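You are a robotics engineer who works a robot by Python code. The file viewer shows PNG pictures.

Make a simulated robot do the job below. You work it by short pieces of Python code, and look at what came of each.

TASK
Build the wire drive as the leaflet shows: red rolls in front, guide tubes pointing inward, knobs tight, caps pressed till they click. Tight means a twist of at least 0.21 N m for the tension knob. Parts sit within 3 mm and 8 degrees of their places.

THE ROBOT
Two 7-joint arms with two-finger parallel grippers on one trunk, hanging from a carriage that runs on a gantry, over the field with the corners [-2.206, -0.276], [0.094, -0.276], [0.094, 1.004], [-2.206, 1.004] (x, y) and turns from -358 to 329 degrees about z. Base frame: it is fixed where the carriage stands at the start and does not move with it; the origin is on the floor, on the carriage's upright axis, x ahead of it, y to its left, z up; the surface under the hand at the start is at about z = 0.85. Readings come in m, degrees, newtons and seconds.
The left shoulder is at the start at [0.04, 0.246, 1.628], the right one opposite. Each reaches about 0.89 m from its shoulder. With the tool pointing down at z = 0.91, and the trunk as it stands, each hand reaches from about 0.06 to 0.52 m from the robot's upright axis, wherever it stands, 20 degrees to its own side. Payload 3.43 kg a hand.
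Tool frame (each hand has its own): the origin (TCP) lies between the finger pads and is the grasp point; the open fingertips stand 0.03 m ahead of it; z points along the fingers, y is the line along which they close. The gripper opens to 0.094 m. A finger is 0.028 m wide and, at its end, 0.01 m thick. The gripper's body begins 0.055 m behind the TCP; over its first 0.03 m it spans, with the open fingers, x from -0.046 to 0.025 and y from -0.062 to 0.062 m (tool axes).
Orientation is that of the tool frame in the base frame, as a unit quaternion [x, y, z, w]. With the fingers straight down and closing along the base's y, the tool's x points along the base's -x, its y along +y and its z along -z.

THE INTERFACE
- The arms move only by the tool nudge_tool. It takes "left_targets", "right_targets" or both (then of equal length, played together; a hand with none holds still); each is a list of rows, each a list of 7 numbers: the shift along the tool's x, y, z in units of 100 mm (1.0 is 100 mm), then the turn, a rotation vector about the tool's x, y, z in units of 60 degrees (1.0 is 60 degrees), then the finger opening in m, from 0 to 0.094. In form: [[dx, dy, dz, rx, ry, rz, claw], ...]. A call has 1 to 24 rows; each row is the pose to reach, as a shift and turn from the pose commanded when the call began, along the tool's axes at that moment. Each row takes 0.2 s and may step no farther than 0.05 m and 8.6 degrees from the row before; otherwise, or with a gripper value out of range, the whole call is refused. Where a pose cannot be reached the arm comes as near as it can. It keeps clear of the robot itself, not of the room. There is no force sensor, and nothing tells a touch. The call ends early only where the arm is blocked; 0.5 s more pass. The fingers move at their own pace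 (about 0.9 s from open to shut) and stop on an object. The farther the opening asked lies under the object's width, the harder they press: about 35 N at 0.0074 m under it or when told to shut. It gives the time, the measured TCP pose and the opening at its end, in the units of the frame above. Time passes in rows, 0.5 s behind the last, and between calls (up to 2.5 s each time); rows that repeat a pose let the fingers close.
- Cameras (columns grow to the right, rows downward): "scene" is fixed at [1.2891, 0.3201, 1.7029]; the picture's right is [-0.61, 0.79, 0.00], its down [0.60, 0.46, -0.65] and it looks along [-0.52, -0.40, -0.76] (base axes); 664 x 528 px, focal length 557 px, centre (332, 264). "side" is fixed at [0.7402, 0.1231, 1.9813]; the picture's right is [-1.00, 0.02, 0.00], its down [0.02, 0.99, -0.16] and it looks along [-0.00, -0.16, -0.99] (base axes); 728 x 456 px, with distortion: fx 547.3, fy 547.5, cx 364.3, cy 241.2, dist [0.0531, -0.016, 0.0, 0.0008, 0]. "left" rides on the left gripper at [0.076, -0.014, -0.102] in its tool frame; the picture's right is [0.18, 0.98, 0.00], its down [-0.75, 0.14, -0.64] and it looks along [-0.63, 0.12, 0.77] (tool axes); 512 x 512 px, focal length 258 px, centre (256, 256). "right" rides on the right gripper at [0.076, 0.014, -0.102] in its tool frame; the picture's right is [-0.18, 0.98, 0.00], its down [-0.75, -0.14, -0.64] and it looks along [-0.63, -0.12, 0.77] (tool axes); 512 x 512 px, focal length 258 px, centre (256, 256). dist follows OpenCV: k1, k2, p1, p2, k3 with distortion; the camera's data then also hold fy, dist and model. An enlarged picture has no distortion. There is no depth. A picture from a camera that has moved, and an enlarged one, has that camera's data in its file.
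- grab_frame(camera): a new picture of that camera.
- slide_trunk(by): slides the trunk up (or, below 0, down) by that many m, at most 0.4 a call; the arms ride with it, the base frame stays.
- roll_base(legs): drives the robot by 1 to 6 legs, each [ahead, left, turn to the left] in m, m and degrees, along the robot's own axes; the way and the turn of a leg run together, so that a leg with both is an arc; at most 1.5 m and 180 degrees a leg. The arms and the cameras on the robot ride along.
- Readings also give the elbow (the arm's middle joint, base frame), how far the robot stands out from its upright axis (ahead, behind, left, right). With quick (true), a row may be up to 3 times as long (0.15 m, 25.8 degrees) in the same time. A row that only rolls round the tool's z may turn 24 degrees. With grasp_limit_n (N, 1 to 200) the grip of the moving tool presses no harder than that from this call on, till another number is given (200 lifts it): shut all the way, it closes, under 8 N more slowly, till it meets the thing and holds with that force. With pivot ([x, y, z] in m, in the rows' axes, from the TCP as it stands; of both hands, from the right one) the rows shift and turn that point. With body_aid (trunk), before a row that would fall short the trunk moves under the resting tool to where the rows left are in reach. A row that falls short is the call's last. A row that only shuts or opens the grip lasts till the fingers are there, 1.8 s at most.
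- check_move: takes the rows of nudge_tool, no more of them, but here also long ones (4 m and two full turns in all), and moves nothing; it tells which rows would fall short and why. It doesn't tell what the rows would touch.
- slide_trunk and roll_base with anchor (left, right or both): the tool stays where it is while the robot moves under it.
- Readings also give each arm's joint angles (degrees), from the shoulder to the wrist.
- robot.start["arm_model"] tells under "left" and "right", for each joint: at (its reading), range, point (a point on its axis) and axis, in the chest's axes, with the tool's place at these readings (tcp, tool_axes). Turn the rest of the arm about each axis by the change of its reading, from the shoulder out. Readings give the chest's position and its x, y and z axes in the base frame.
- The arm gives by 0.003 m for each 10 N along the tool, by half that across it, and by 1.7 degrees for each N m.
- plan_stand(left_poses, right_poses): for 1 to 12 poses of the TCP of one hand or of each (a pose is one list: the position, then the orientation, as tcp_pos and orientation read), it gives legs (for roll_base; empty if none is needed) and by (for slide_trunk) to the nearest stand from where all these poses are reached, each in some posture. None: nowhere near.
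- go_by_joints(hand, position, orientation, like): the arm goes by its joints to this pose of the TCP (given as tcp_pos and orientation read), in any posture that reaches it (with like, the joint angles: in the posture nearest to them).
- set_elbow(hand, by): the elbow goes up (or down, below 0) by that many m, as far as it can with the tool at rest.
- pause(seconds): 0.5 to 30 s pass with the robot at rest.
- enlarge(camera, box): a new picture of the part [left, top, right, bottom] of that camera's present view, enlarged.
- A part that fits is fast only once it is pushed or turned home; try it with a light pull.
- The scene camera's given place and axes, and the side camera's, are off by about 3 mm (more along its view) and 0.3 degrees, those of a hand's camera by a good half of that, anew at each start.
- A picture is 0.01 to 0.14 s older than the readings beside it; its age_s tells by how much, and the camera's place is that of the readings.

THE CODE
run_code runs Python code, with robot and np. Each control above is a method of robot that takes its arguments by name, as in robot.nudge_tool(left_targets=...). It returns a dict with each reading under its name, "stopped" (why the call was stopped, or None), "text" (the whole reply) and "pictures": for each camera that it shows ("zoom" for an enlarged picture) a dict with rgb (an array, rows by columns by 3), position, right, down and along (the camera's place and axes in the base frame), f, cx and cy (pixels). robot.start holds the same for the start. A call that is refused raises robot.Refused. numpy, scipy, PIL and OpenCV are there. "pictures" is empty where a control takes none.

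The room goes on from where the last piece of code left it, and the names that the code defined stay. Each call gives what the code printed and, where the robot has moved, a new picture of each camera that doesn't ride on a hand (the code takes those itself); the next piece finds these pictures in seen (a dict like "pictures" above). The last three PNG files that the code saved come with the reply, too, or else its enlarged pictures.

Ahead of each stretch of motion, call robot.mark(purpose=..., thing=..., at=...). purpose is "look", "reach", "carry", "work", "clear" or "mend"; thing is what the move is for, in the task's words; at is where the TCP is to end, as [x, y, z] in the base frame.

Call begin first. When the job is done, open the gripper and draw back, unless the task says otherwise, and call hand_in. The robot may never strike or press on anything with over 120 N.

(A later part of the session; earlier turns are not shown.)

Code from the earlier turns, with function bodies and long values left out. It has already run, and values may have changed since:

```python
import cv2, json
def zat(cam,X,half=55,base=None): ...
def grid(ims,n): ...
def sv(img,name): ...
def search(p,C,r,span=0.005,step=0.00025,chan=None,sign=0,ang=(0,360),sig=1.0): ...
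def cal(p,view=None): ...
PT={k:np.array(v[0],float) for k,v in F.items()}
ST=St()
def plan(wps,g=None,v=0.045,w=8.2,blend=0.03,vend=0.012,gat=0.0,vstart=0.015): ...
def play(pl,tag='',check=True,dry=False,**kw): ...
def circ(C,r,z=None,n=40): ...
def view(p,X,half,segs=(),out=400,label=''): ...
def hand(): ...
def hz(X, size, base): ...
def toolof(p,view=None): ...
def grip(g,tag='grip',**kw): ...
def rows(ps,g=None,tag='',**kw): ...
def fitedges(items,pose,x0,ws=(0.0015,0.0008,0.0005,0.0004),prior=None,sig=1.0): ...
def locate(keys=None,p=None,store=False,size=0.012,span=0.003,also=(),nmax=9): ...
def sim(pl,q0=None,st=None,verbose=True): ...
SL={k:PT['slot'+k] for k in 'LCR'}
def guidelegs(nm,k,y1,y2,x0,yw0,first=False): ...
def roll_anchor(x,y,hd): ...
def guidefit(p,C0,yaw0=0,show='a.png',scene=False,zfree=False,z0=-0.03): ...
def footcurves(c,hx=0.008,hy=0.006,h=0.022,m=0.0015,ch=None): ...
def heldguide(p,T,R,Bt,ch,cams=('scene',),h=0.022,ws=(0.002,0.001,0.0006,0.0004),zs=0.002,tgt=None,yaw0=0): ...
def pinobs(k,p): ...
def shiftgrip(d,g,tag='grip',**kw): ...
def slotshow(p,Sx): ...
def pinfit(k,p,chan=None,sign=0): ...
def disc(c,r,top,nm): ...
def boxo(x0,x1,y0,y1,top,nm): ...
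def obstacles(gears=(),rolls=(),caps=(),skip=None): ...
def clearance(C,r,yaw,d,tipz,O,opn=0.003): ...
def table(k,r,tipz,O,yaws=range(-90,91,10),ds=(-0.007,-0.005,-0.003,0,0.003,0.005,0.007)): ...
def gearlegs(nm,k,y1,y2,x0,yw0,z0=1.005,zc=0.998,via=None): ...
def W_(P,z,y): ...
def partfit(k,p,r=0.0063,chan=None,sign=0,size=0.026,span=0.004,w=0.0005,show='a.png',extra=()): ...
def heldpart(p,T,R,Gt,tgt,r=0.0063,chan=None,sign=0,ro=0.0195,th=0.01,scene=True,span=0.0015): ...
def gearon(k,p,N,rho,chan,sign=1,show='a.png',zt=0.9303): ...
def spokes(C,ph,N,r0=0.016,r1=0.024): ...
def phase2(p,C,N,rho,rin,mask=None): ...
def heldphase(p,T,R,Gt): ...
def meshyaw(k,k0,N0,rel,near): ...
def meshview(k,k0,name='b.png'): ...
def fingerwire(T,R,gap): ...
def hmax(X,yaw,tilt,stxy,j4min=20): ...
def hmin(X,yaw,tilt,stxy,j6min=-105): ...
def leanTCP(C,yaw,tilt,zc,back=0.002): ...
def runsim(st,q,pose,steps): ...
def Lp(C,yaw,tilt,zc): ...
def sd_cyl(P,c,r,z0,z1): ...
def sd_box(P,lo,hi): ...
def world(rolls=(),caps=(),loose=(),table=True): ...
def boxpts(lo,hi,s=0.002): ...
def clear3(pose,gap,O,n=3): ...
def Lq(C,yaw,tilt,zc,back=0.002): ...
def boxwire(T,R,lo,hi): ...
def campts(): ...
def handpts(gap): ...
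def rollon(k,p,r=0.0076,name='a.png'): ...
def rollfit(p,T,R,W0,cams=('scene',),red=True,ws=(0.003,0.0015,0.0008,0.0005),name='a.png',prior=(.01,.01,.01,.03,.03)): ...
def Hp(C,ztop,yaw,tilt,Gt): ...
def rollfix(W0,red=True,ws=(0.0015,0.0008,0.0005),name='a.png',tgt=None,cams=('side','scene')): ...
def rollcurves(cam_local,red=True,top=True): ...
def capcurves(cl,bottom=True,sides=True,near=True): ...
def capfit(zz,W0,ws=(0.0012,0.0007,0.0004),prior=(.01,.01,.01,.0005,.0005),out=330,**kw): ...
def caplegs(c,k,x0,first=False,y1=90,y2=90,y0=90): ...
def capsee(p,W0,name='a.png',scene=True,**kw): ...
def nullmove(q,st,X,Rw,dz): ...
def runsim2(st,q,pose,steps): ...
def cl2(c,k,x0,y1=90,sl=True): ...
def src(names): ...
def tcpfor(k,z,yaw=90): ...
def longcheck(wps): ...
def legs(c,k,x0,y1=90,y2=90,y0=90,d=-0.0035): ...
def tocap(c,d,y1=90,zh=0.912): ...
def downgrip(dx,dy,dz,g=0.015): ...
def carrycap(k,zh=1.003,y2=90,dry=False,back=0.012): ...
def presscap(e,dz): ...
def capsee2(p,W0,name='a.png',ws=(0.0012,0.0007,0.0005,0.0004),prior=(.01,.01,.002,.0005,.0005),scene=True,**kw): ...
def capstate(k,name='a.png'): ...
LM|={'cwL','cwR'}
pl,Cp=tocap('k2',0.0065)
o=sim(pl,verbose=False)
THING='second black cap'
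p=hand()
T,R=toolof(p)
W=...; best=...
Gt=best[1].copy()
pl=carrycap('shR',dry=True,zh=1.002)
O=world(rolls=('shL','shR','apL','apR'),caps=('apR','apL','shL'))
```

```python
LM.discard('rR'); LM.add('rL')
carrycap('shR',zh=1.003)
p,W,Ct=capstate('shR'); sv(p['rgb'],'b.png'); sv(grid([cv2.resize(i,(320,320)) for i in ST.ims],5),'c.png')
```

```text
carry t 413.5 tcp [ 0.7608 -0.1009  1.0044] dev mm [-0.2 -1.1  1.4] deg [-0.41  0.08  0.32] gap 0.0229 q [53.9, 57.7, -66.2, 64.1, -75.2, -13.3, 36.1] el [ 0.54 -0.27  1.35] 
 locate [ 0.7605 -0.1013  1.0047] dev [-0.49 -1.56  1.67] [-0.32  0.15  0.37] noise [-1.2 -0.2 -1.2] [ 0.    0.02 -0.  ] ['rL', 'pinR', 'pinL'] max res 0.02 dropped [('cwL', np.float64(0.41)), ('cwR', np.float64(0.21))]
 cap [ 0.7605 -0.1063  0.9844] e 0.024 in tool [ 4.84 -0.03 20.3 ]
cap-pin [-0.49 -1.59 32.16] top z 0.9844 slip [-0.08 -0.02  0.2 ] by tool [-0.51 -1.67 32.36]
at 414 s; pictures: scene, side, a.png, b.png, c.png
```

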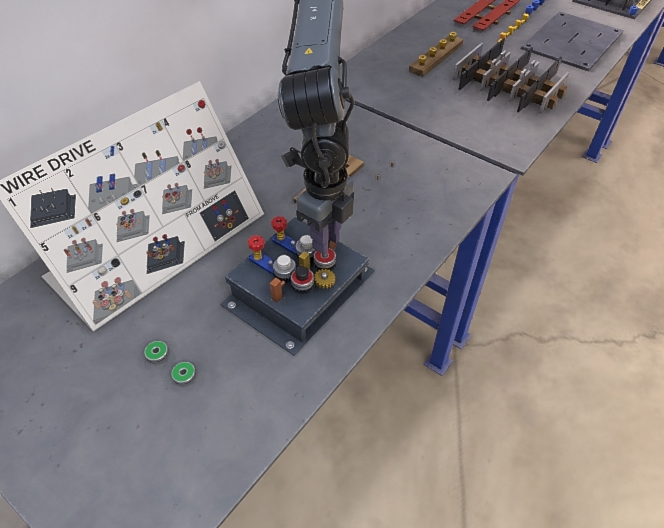

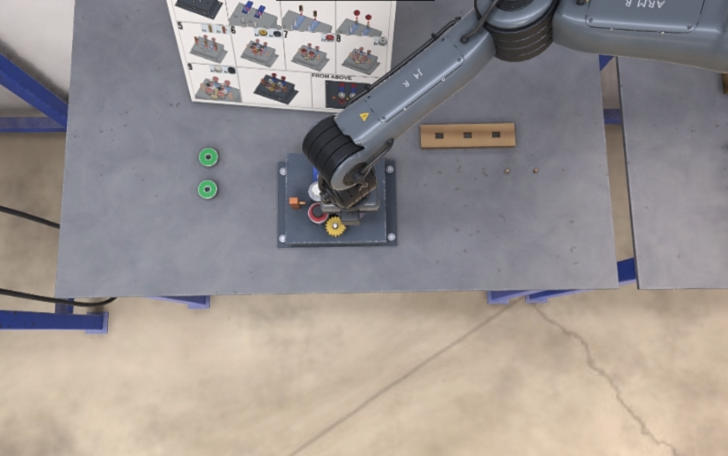

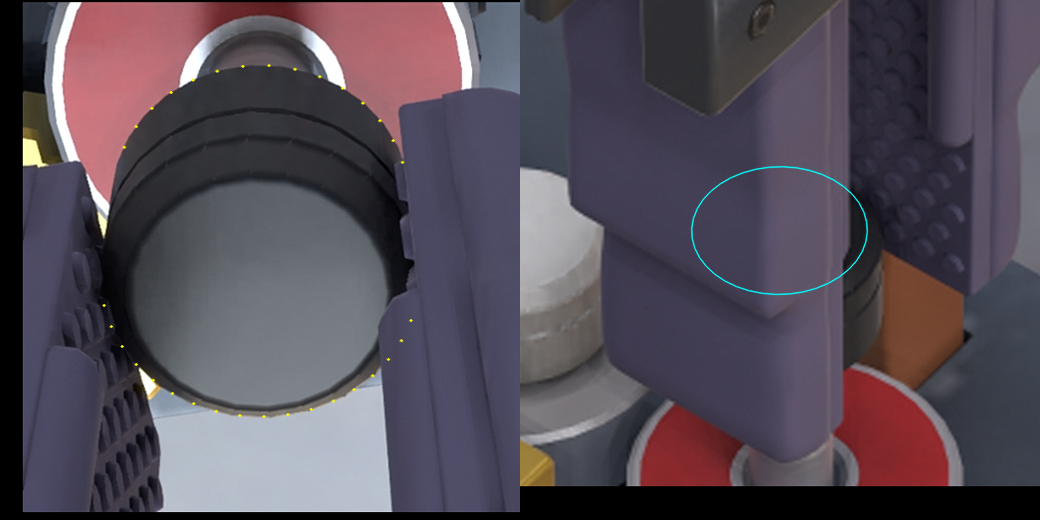

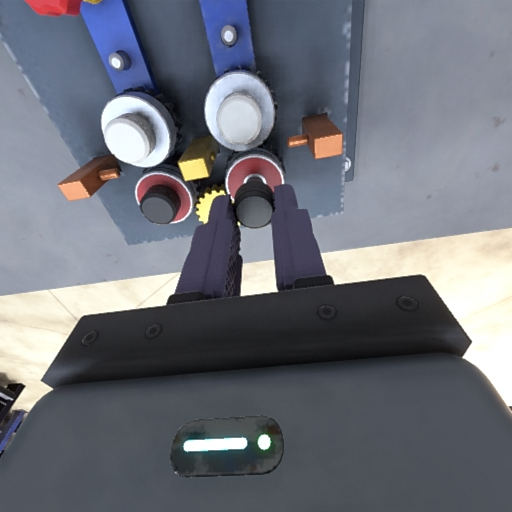

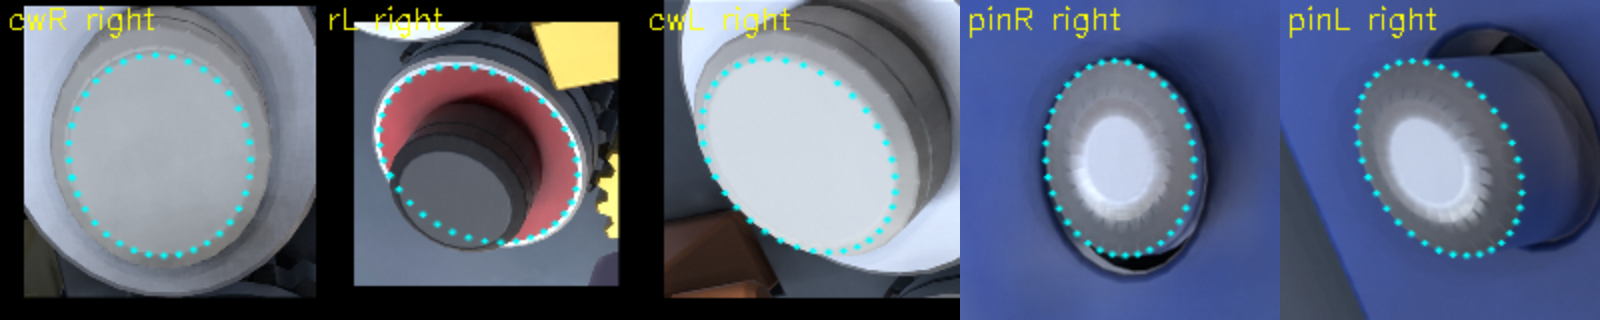

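```python
Gt=np.array([0.00486,-0.00002,0.02025])
presscap((0.0004,0.0010),0.0240)
p,W,Ct=capstate('shR')
```

```text
press t 415.0 tcp [ 0.7612 -0.0991  0.9802] dev mm [-0.2 -0.3  1.2] deg [-0.41  0.08  0.32] gap 0.0229 q [52.6, 55.5, -67.0, 60.5, -72.4, -13.3, 34.0] el [ 0.54 -0.26  1.34] 
 locate [ 0.7613 -0.0997  0.9812] dev [-0.12 -0.94  2.22] [-0.32  0.15  0.35] noise [-1.1 -0.6 -0.4] [-0.05  0.04  0.02] ['cwR', 'rL', 'pinR', 'pinL'] max res 0.17 dropped [('cwL', np.float64(0.39))]
 cap [ 0.7613 -0.1047  0.9609] e 0.043 in tool [ 4.87 -0.03 20.31]
cap-pin [0.28 0.   8.7 ] top z 0.9609 slip [ 0.01 -0.01  0.06] by tool [0.27 0.02 8.75]
at 415 s; pictures: scene, side, a.png
```

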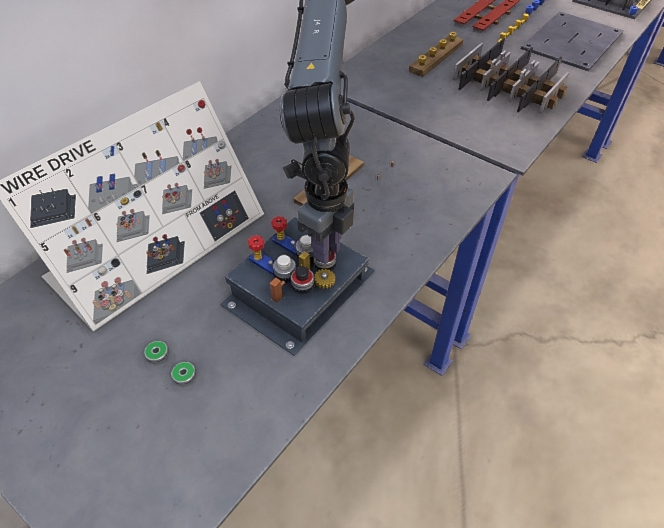

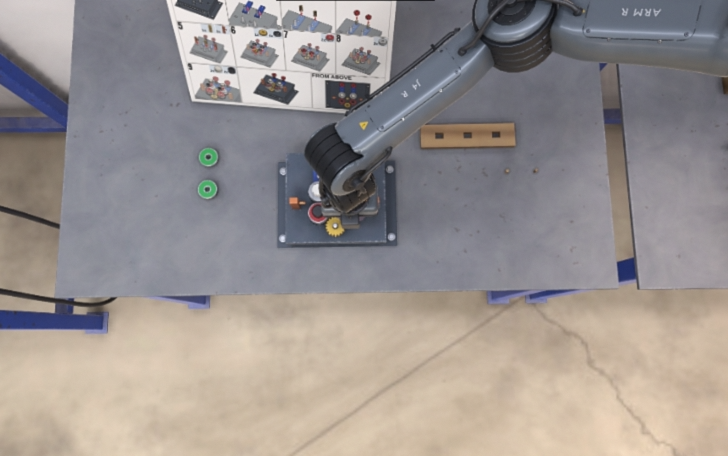

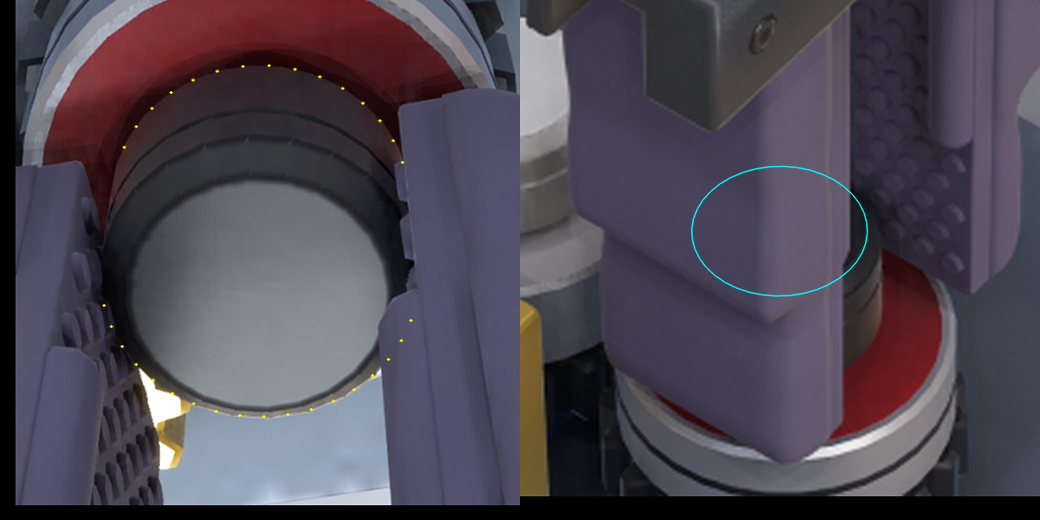

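```python
rows([(-0.0001,0,-0.003),(-0.0001,0,-0.006)],tag='press')
p,W,Ct=capstate('shR')
```

```text
press t 415.7 tcp [ 0.7611 -0.0999  0.98  ] dev mm [-0.2 -1.1  7. ] deg [-0.41  0.24  0.49] gap 0.0229 q [52.6, 55.2, -67.0, 60.0, -72.4, -13.2, 33.8] el [ 0.55 -0.25  1.34] 
 locate [ 0.7612 -0.0995  0.98  ] dev [-0.09 -0.72  6.96] [-0.33  0.34  0.37] noise [-1.  -0.1 -0.7] [0.04 0.   0.04] ['cwR', 'rL', 'pinR', 'pinL'] max res 0.19 dropped [('cwL', np.float64(0.25))]
 cap [ 0.7611 -0.1044  0.9596] e 0.041 in tool [ 4.82 -0.   20.41]
cap-pin [0.11 0.27 7.34] top z 0.9596 slip [-0.04  0.02  0.16] by tool [0.13 0.23 7.49]
at 416 s; pictures: scene, side, a.png
```

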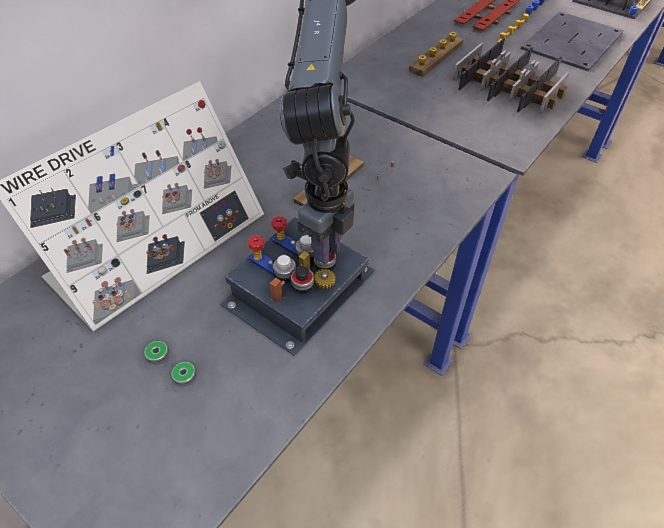

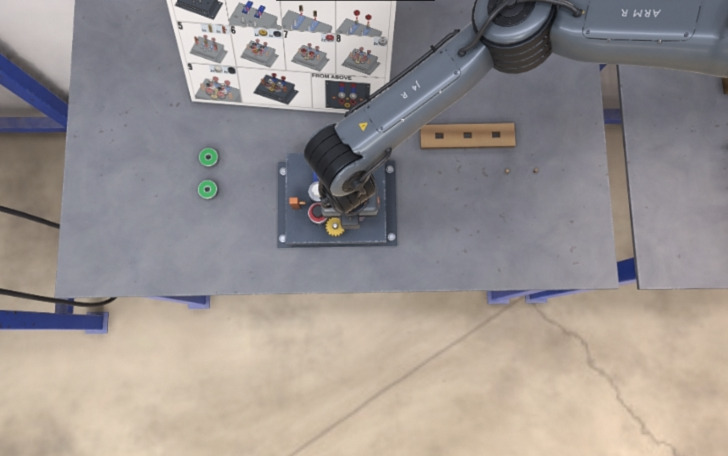

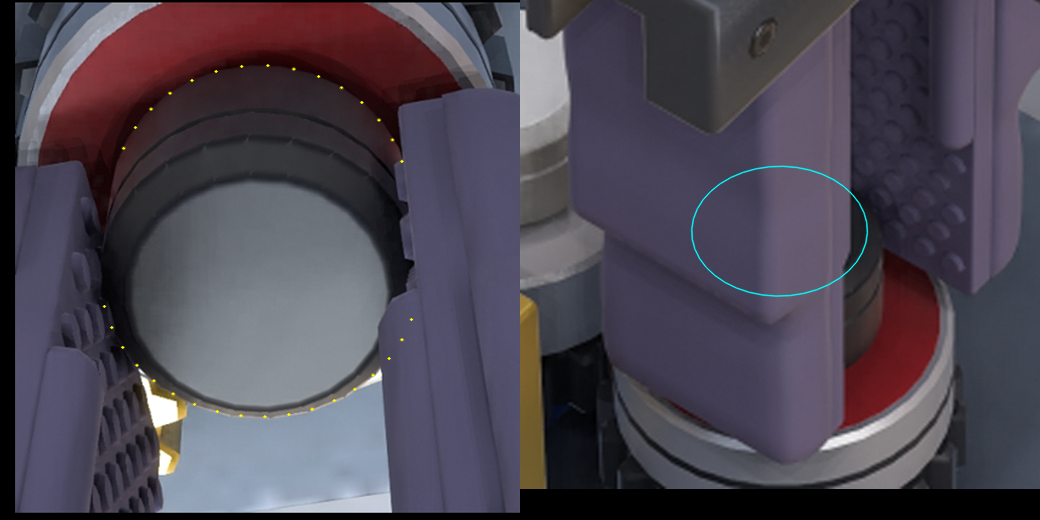

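```python
rows([(0,0,0.0033),(0,0,0.0050),(0,0,0.0057)],tag='pull')
p,W,Ct=capstate('shR')
```

```text
pull t 416.5 tcp [ 0.761  -0.0999  0.98  ] dev mm [-0.3 -1.1  1.3] deg [-0.32  0.    0.4 ] gap 0.0225 q [52.5, 55.3, -66.9, 60.3, -72.3, -13.4, 34.0] el [ 0.54 -0.26  1.34] 
 locate [ 0.7611 -0.0993  0.9799] dev [-0.21 -0.57  1.22] [-0.43  0.18  0.37] noise [-0.6 -0.8 -0.6] [-0.03  0.01 -0.01] ['cwR', 'rL', 'cwL', 'pinR', 'pinL'] max res 0.17 dropped []
 cap [ 0.7611 -0.1043  0.9596] e 0.041 in tool [ 4.85 -0.03 20.36]
cap-pin [0.07 0.35 7.35] top z 0.9596 slip [-0.01 -0.01  0.11] by tool [0.07 0.35 7.46]
at 417 s; pictures: scene, side, a.png
```

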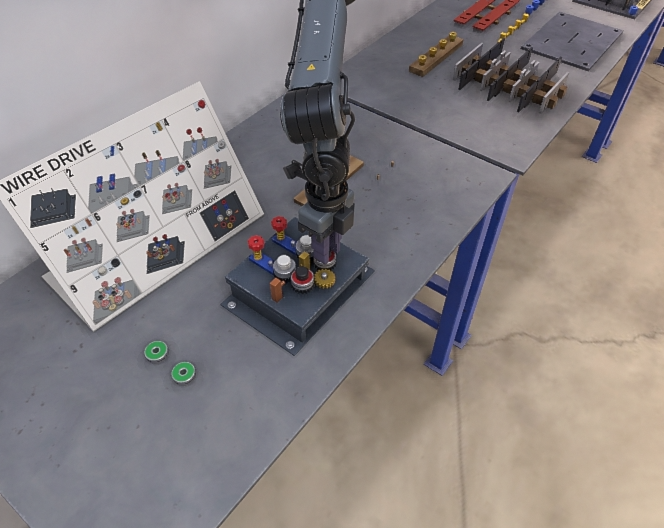

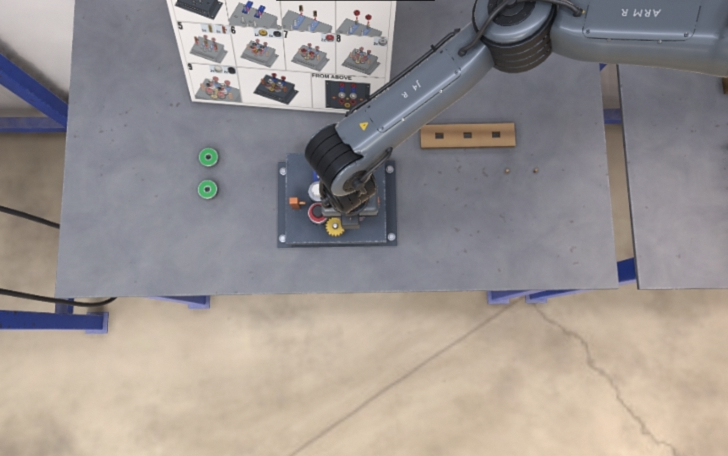

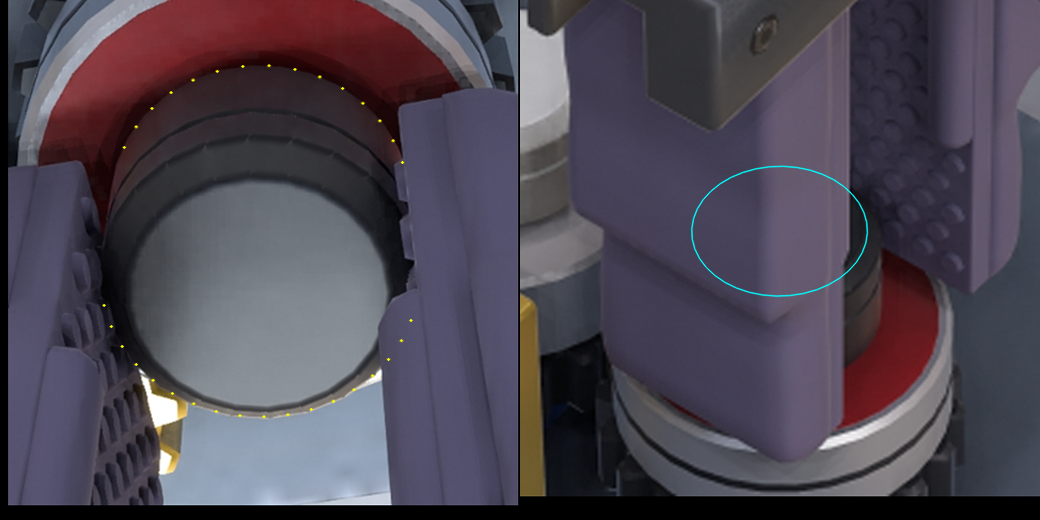

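```python
robot.mark(purpose='clear',thing=THING,at=[0.58,-0.08,1.07])
grip(0.032)
p,T,R=locate()
W,Ct=capsee2(p,np.r_[PT['shR'][:2],0.9597])
print('cap-pin',((W-PT['shR'])*1000).round(2),'top z',W[2].round(4))
x0=ST.X.copy()
first=[(np.r_[x0+[0,0,0.011],90,0],ST.g)]
ST.X=x0+[0,0,0.011]
plb=plan([W_(x0,1.03,90),(0.58,-0.10,1.06,90,0)],g=0.08,gat=0.3,blend=[0.02],vstart=0.012); ST.X=x0; plb=first+plb
O=world(rolls=('shL','shR','apL','apR'),caps=('apR','apL','shL','shR'))
o=sim(plb,verbose=False)
for (p_,g),a in zip(plb,o): print(p_.round(3),g,clear3(p_,g,O,1),a[0].round(0),round(a[1],4),a[3].round(2))
play(plb,dry=True)
```

```text
grip t 417.6 tcp [ 0.7615 -0.1003  0.9799] dev mm [ 0.2 -1.5  1.2] deg [-0.32  0.    0.4 ] gap 0.0316 q [52.6, 55.3, -66.9, 60.2, -72.3, -13.3, 33.9] el [ 0.54 -0.26  1.34] 
 locate [ 0.7615 -0.0994  0.9803] dev [ 0.22 -0.68  1.63] [-0.36  0.07  0.46] noise [-1.4 -0.3 -0.1] [ 0.03 -0.   -0.01] ['cwR', 'rL', 'cwL', 'pinR', 'pinL'] max res 0.18 dropped []
 cap [ 0.761  -0.1044  0.9594] e 0.029 in tool [ 4.84  0.5  20.99]
cap-pin [0.02 0.28 7.12] top z 0.9594
[ 0.761 -0.099  0.99  90.     0.   ] 0.032 [(np.float64(3.2), 'finger', 'capshR')] [ 52.  57. -66.  63. -73. -13.  35.] 0.0 [ 0.54 -0.26  1.34]
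[ 0.761 -0.099  1.009 90.     0.   ] 0.032 [(np.float64(17.5), 'finger', 'capshR')] [ 53.  59. -65.  66. -75. -13.  37.] 0.0 [ 0.54 -0.27  1.35]
[ 0.74  -0.099  1.034 90.     0.   ] 0.032 [(np.float64(41.5), 'finger', 'capshR')] [ 53.  63. -64.  75. -78. -14.  43.] 0.0 [ 0.54 -0.29  1.36]
[ 0.699 -0.099  1.04  90.     0.   ] 0.08 [(np.float64(48.3), 'finger', 'capshR')] [ 49.  68. -62.  88. -78. -14.  51.] 0.0 [ 0.53 -0.32  1.37]
[ 0.659 -0.099  1.047 90.     0.   ] 0.08 [(np.float64(59.3), 'finger', 'guideR')] [ 46.  72. -62.  99. -78. -14.  58.] 0.0 [ 0.52 -0.34  1.38]
[ 0.622 -0.1    1.053 90.     0.   ] 0.08 [(np.float64(73.5), 'finger', 'guideR')] [ 44.  75. -62. 108. -77. -15.  64.] 0.0 [ 0.51 -0.35  1.39]
[ 0.596 -0.1    1.057 90.     0.   ] 0.08 [(np.float64(92.0), 'finger', 'guideR')] [ 43.  77. -62. 114. -76. -16.  68.] 0.0 [ 0.5  -0.36  1.39]
[ 0.58 -0.1   1.06 90.    0.  ] 0.08 [(np.float64(105.1), 'finger', 'guideR')] [ 42.  78. -62. 117. -76. -17.  70.] 0.0 [ 0.5  -0.36  1.4 ]
8 rows: every row is in reach
at 418 s; pictures: scene, side, a.png
```

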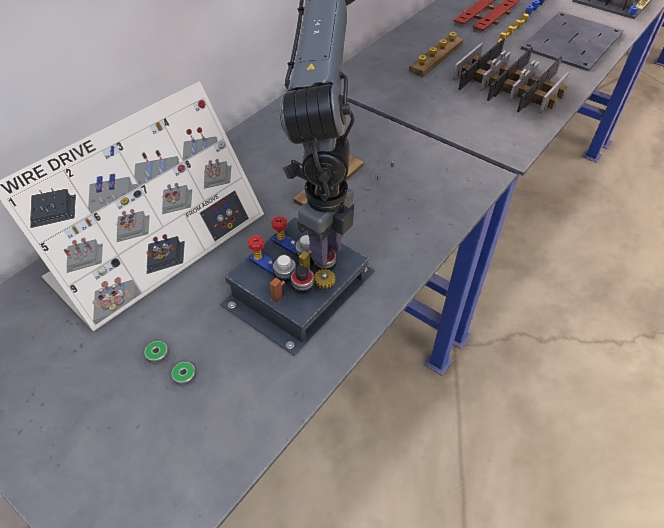

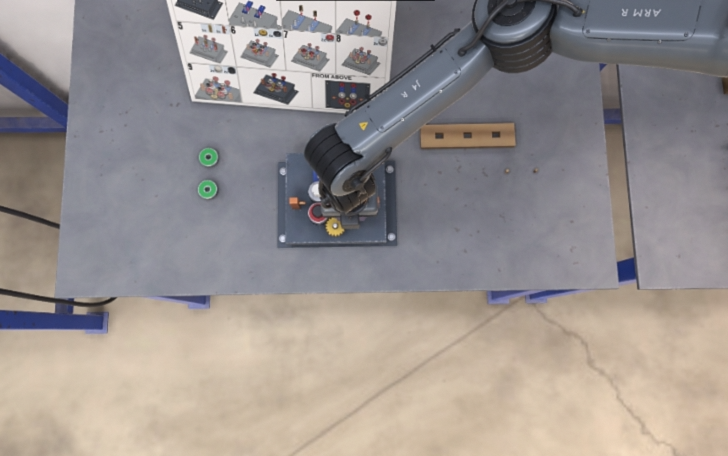

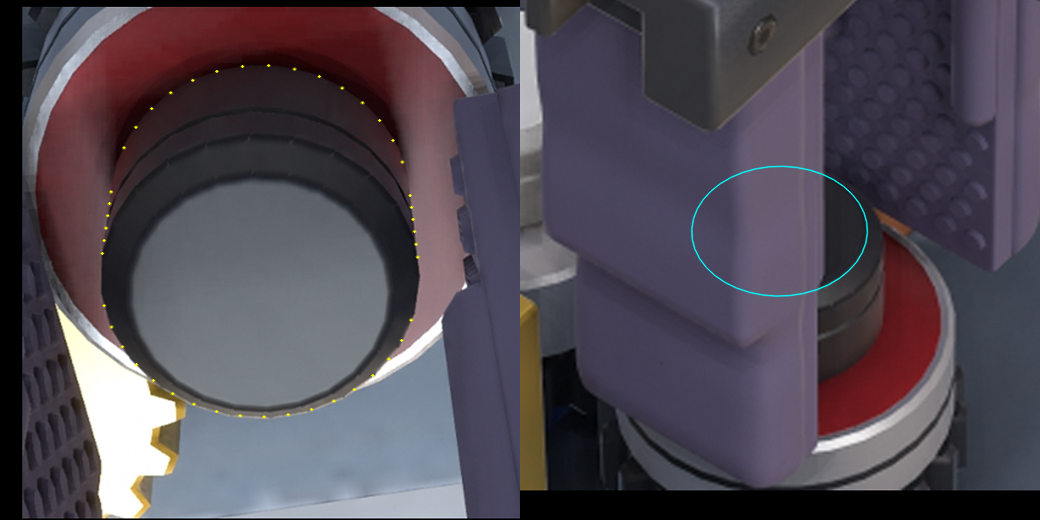

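```python
robot.mark(purpose='clear',thing='wire drive',at=[0.58,-0.10,1.06])
play(plb,'back')
C=np.array([0.793,-0.14,0.94])
a=zat('scene',C,half=75); b=zat('side',C,half=75)
sv(a['rgb'],'a.png'); sv(b['rgb'],'b.png')
z2=robot.enlarge(camera='side',box=[250,60,400,125])['pictures']['zoom']['rgb']; sv(z2,'c.png')
```

```text
back t 419.7 tcp [ 0.5816 -0.1013  1.0613] dev mm [ 1.6 -1.3  1.3] deg [-0.24 -0.08  0.4 ] gap 0.0796 q [47.2, 77.9, -67.6, 116.8, -76.1, -16.3, 70.6] el [ 0.5  -0.36  1.4 ]
at 420 s; pictures: scene, side, a.png, b.png, c.png
```

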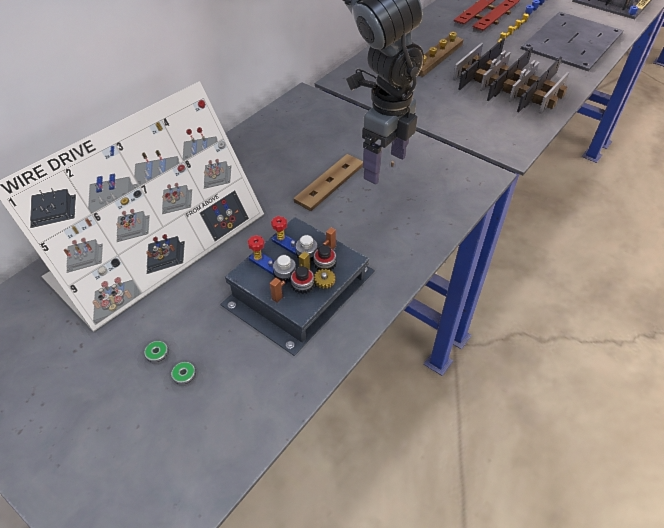

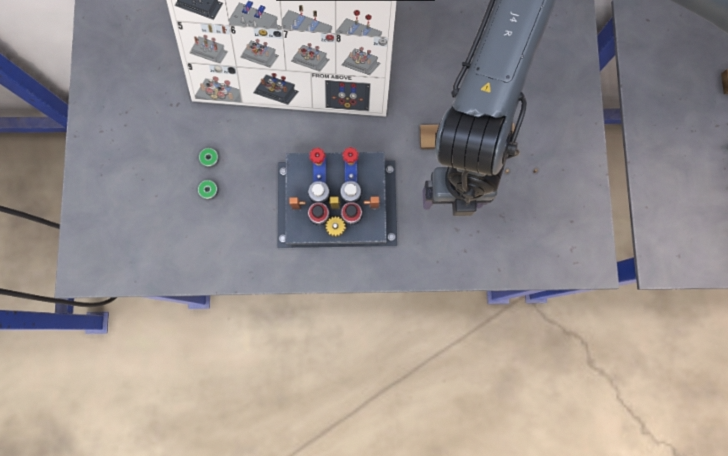

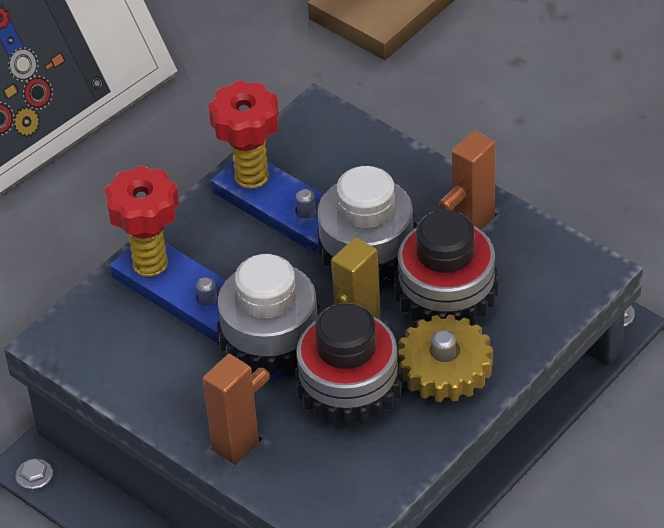

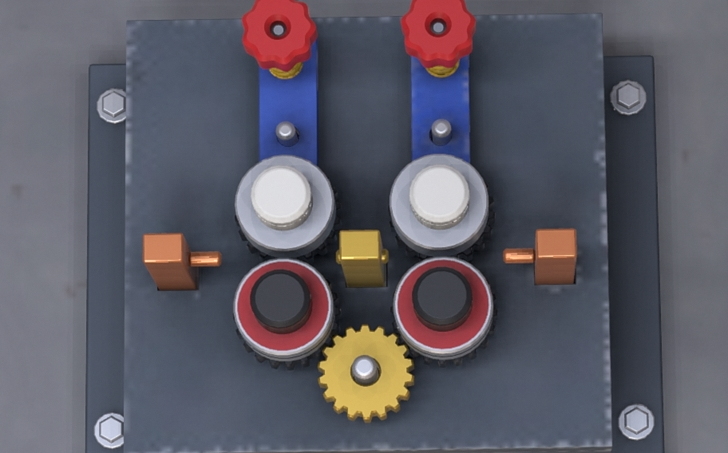

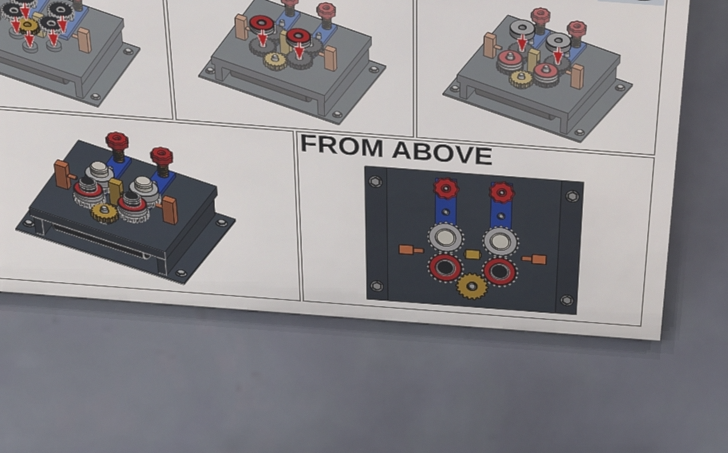

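```python
ims=[]
for k in('apL','apR','shL','shR'):
    W0=np.r_[PT[k][:2],0.9600]
    zz=[cal(zat(c,W0-[0,0,0.005],half=14)) for c in('scene','side')]
    W,tl,e,im=capfit(zz,W0,ws=(0.0008,0.0005,0.0004),out=260)
    print(k,'off xy',((W-PT[k])[:2]*1000).round(2),'top',W[2].round(4),'tilt',tl.round(2),'e',round(e,3)); ims.append(im)
sv(grid(ims,2),'a.png')
ims=[]
for k in 'LR':
    Kc=PT['knob'+k]; z=cal(zat('scene',Kc-[0,0,0.015],half=22)); ims.append(view(z,Kc-[0,0,0.015],0.033,[circ(Kc,0.0054)],400,'knob'+k))
y=SL['C'][1]
for k in 'LCR':
    s=SL[k]; Cg=np.array([s[0],y,0.958]); box=np.array([Cg+[a*0.008,b*0.006,0] for a,b in((-1,-1),(1,-1),(1,1),(-1,1),(-1,-1))])
    z=cal(zat('scene',Cg-[0,0,0.02],half=22)); ims.append(view(z,Cg-[0,0,0.02],0.033,[box],400,'guide'+k))
sv(grid(ims,3),'b.png')
for k in('grn1','grn2'):
    z=cal(zat('side',PT[k],half=25)); Cc=search(z,PT[k],0.0183,0.006,chan=(-.5,1,-.5),sign=-1); print(k,((Cc-PT[k])*1000).round(1))
```

```text
apL off xy [-0.03 -0.01] top 0.9602 tilt [0.62 0.01] e 0.096
apR off xy [0.14 0.1 ] top 0.9605 tilt [0.01 0.  ] e 0.098
shL off xy [0.02 0.04] top 0.9602 tilt [ 0.01 -0.  ] e 0.08
shR off xy [0.01 0.03] top 0.9601 tilt [ 0.01 -0.  ] e 0.08
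grn1 [0. 0. 0.]
grn2 [0. 0. 0.]
at 420 s; pictures: a.png, b.png
```

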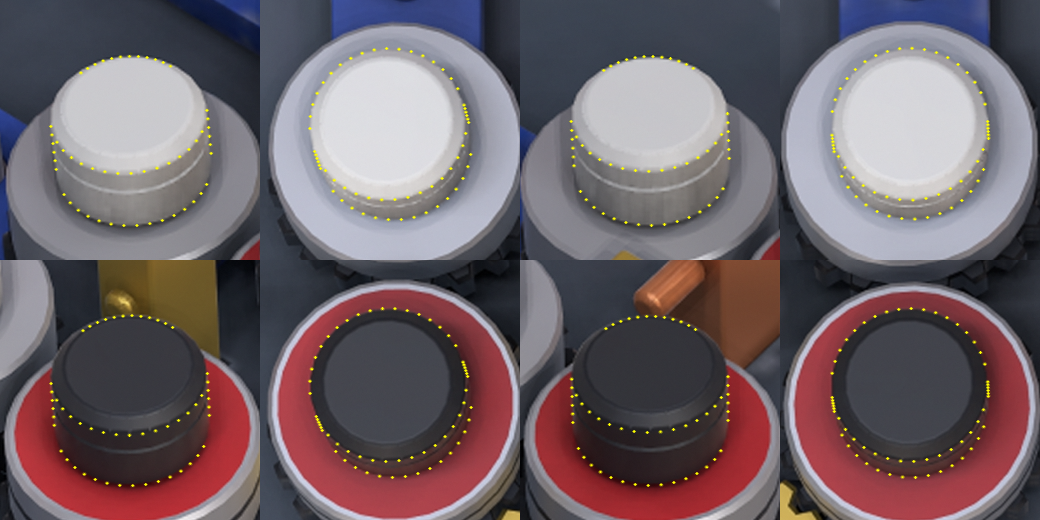

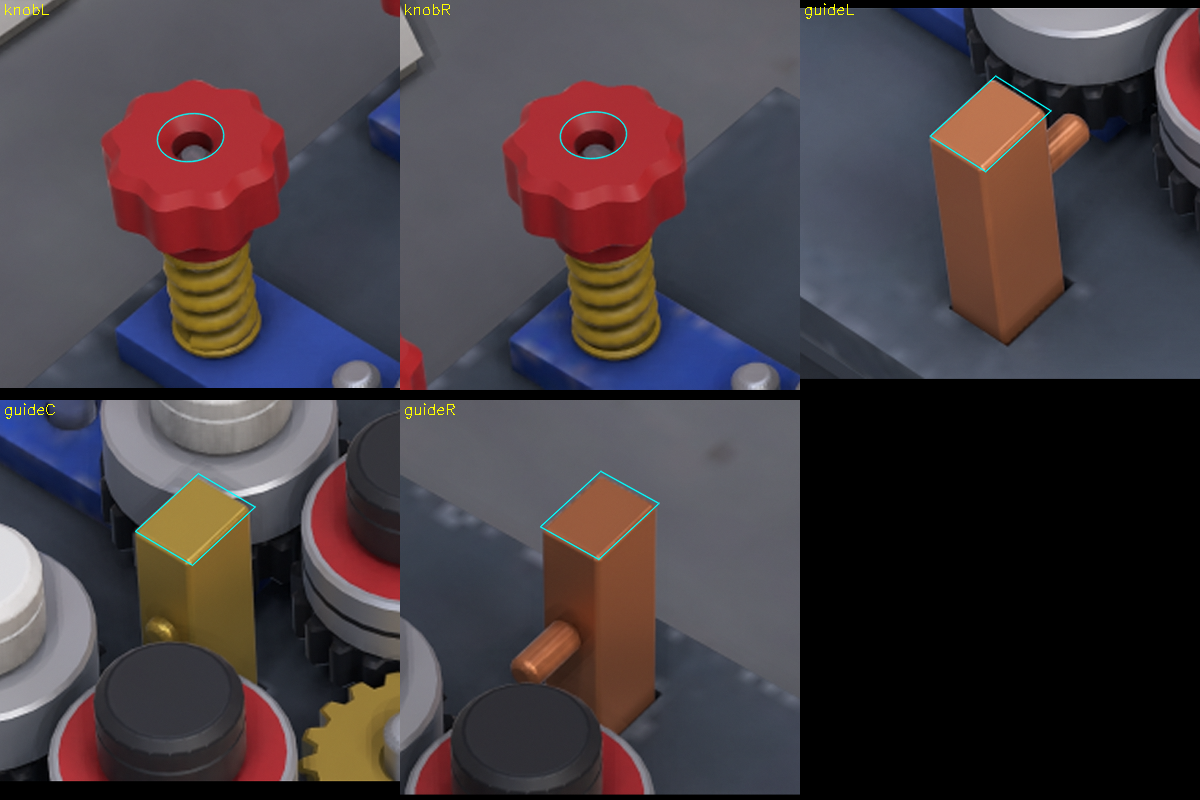

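```python
ims=[]
for k in('apL','apR','shL','shR'):
    out=[]
    for rep in range(3):
        W0=np.r_[PT[k][:2],0.9602]
        z=cal(zat('scene',W0-[0,0,0.005],half=12+2*rep))
        cs=capcurves(z['position']-W0,near=False,bottom=(k[0]=='s'))
        pose=lambda x:(W0+[0,0,x[0]],np.eye(3))
        x,e=fitedges([(z,cs)],pose,np.zeros(1),ws=(0.0008,0.0005,0.0004))
        out.append(round(W0[2]+x[0],5))
    print(k,out)
    ims.append(view(z,W0-[0,0,0.007],0.018,[circ(W0-[0,0,0.0002],0.0101),circ(W0-[0,0,0.0147],0.0119)],500,k))
sv(grid(ims,2),'a.png')
```

```text
apL [np.float64(0.96017), np.float64(0.96016), np.float64(0.96016)]
apR [np.float64(0.96008), np.float64(0.96009), np.float64(0.96008)]
shL [np.float64(0.96004), np.float64(0.96006), np.float64(0.96005)]
shR [np.float64(0.96002), np.float64(0.96002), np.float64(0.96003)]
at 420 s; pictures: a.png
```

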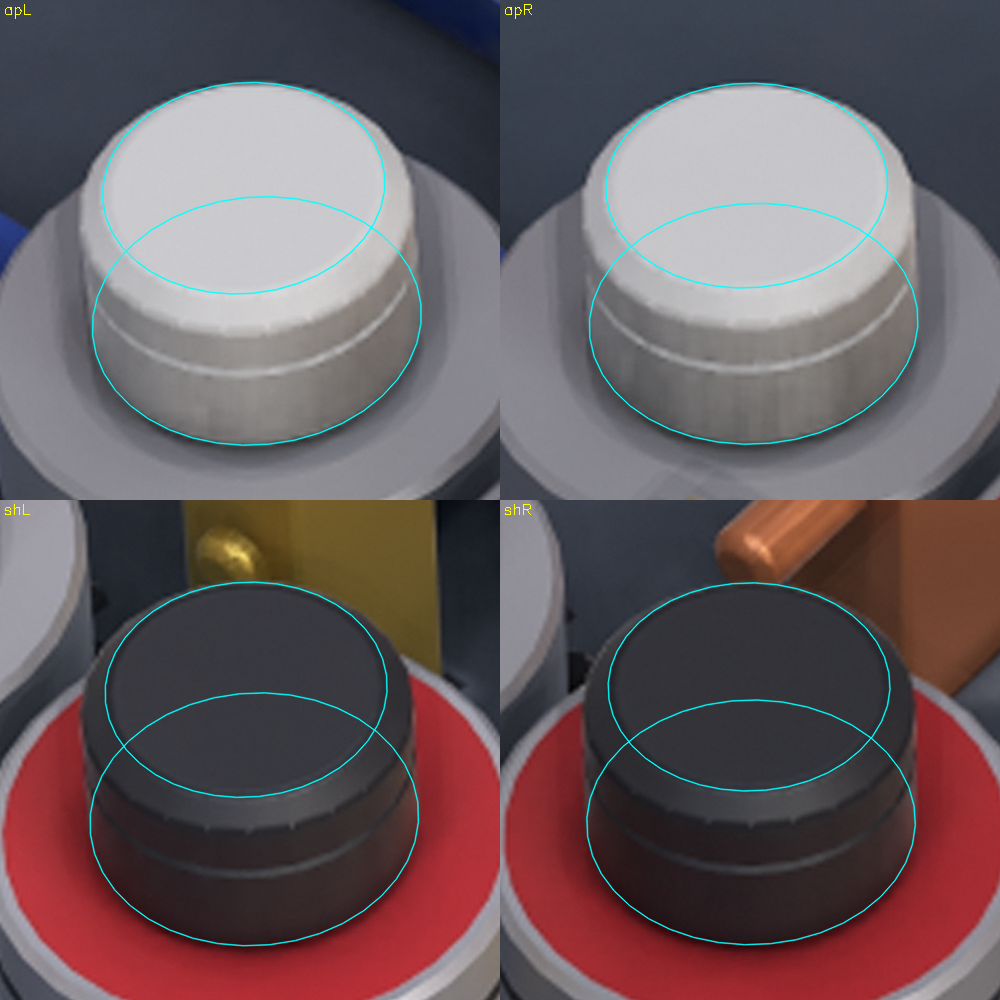

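Request:
hand_in()

```text
Handed in.
```

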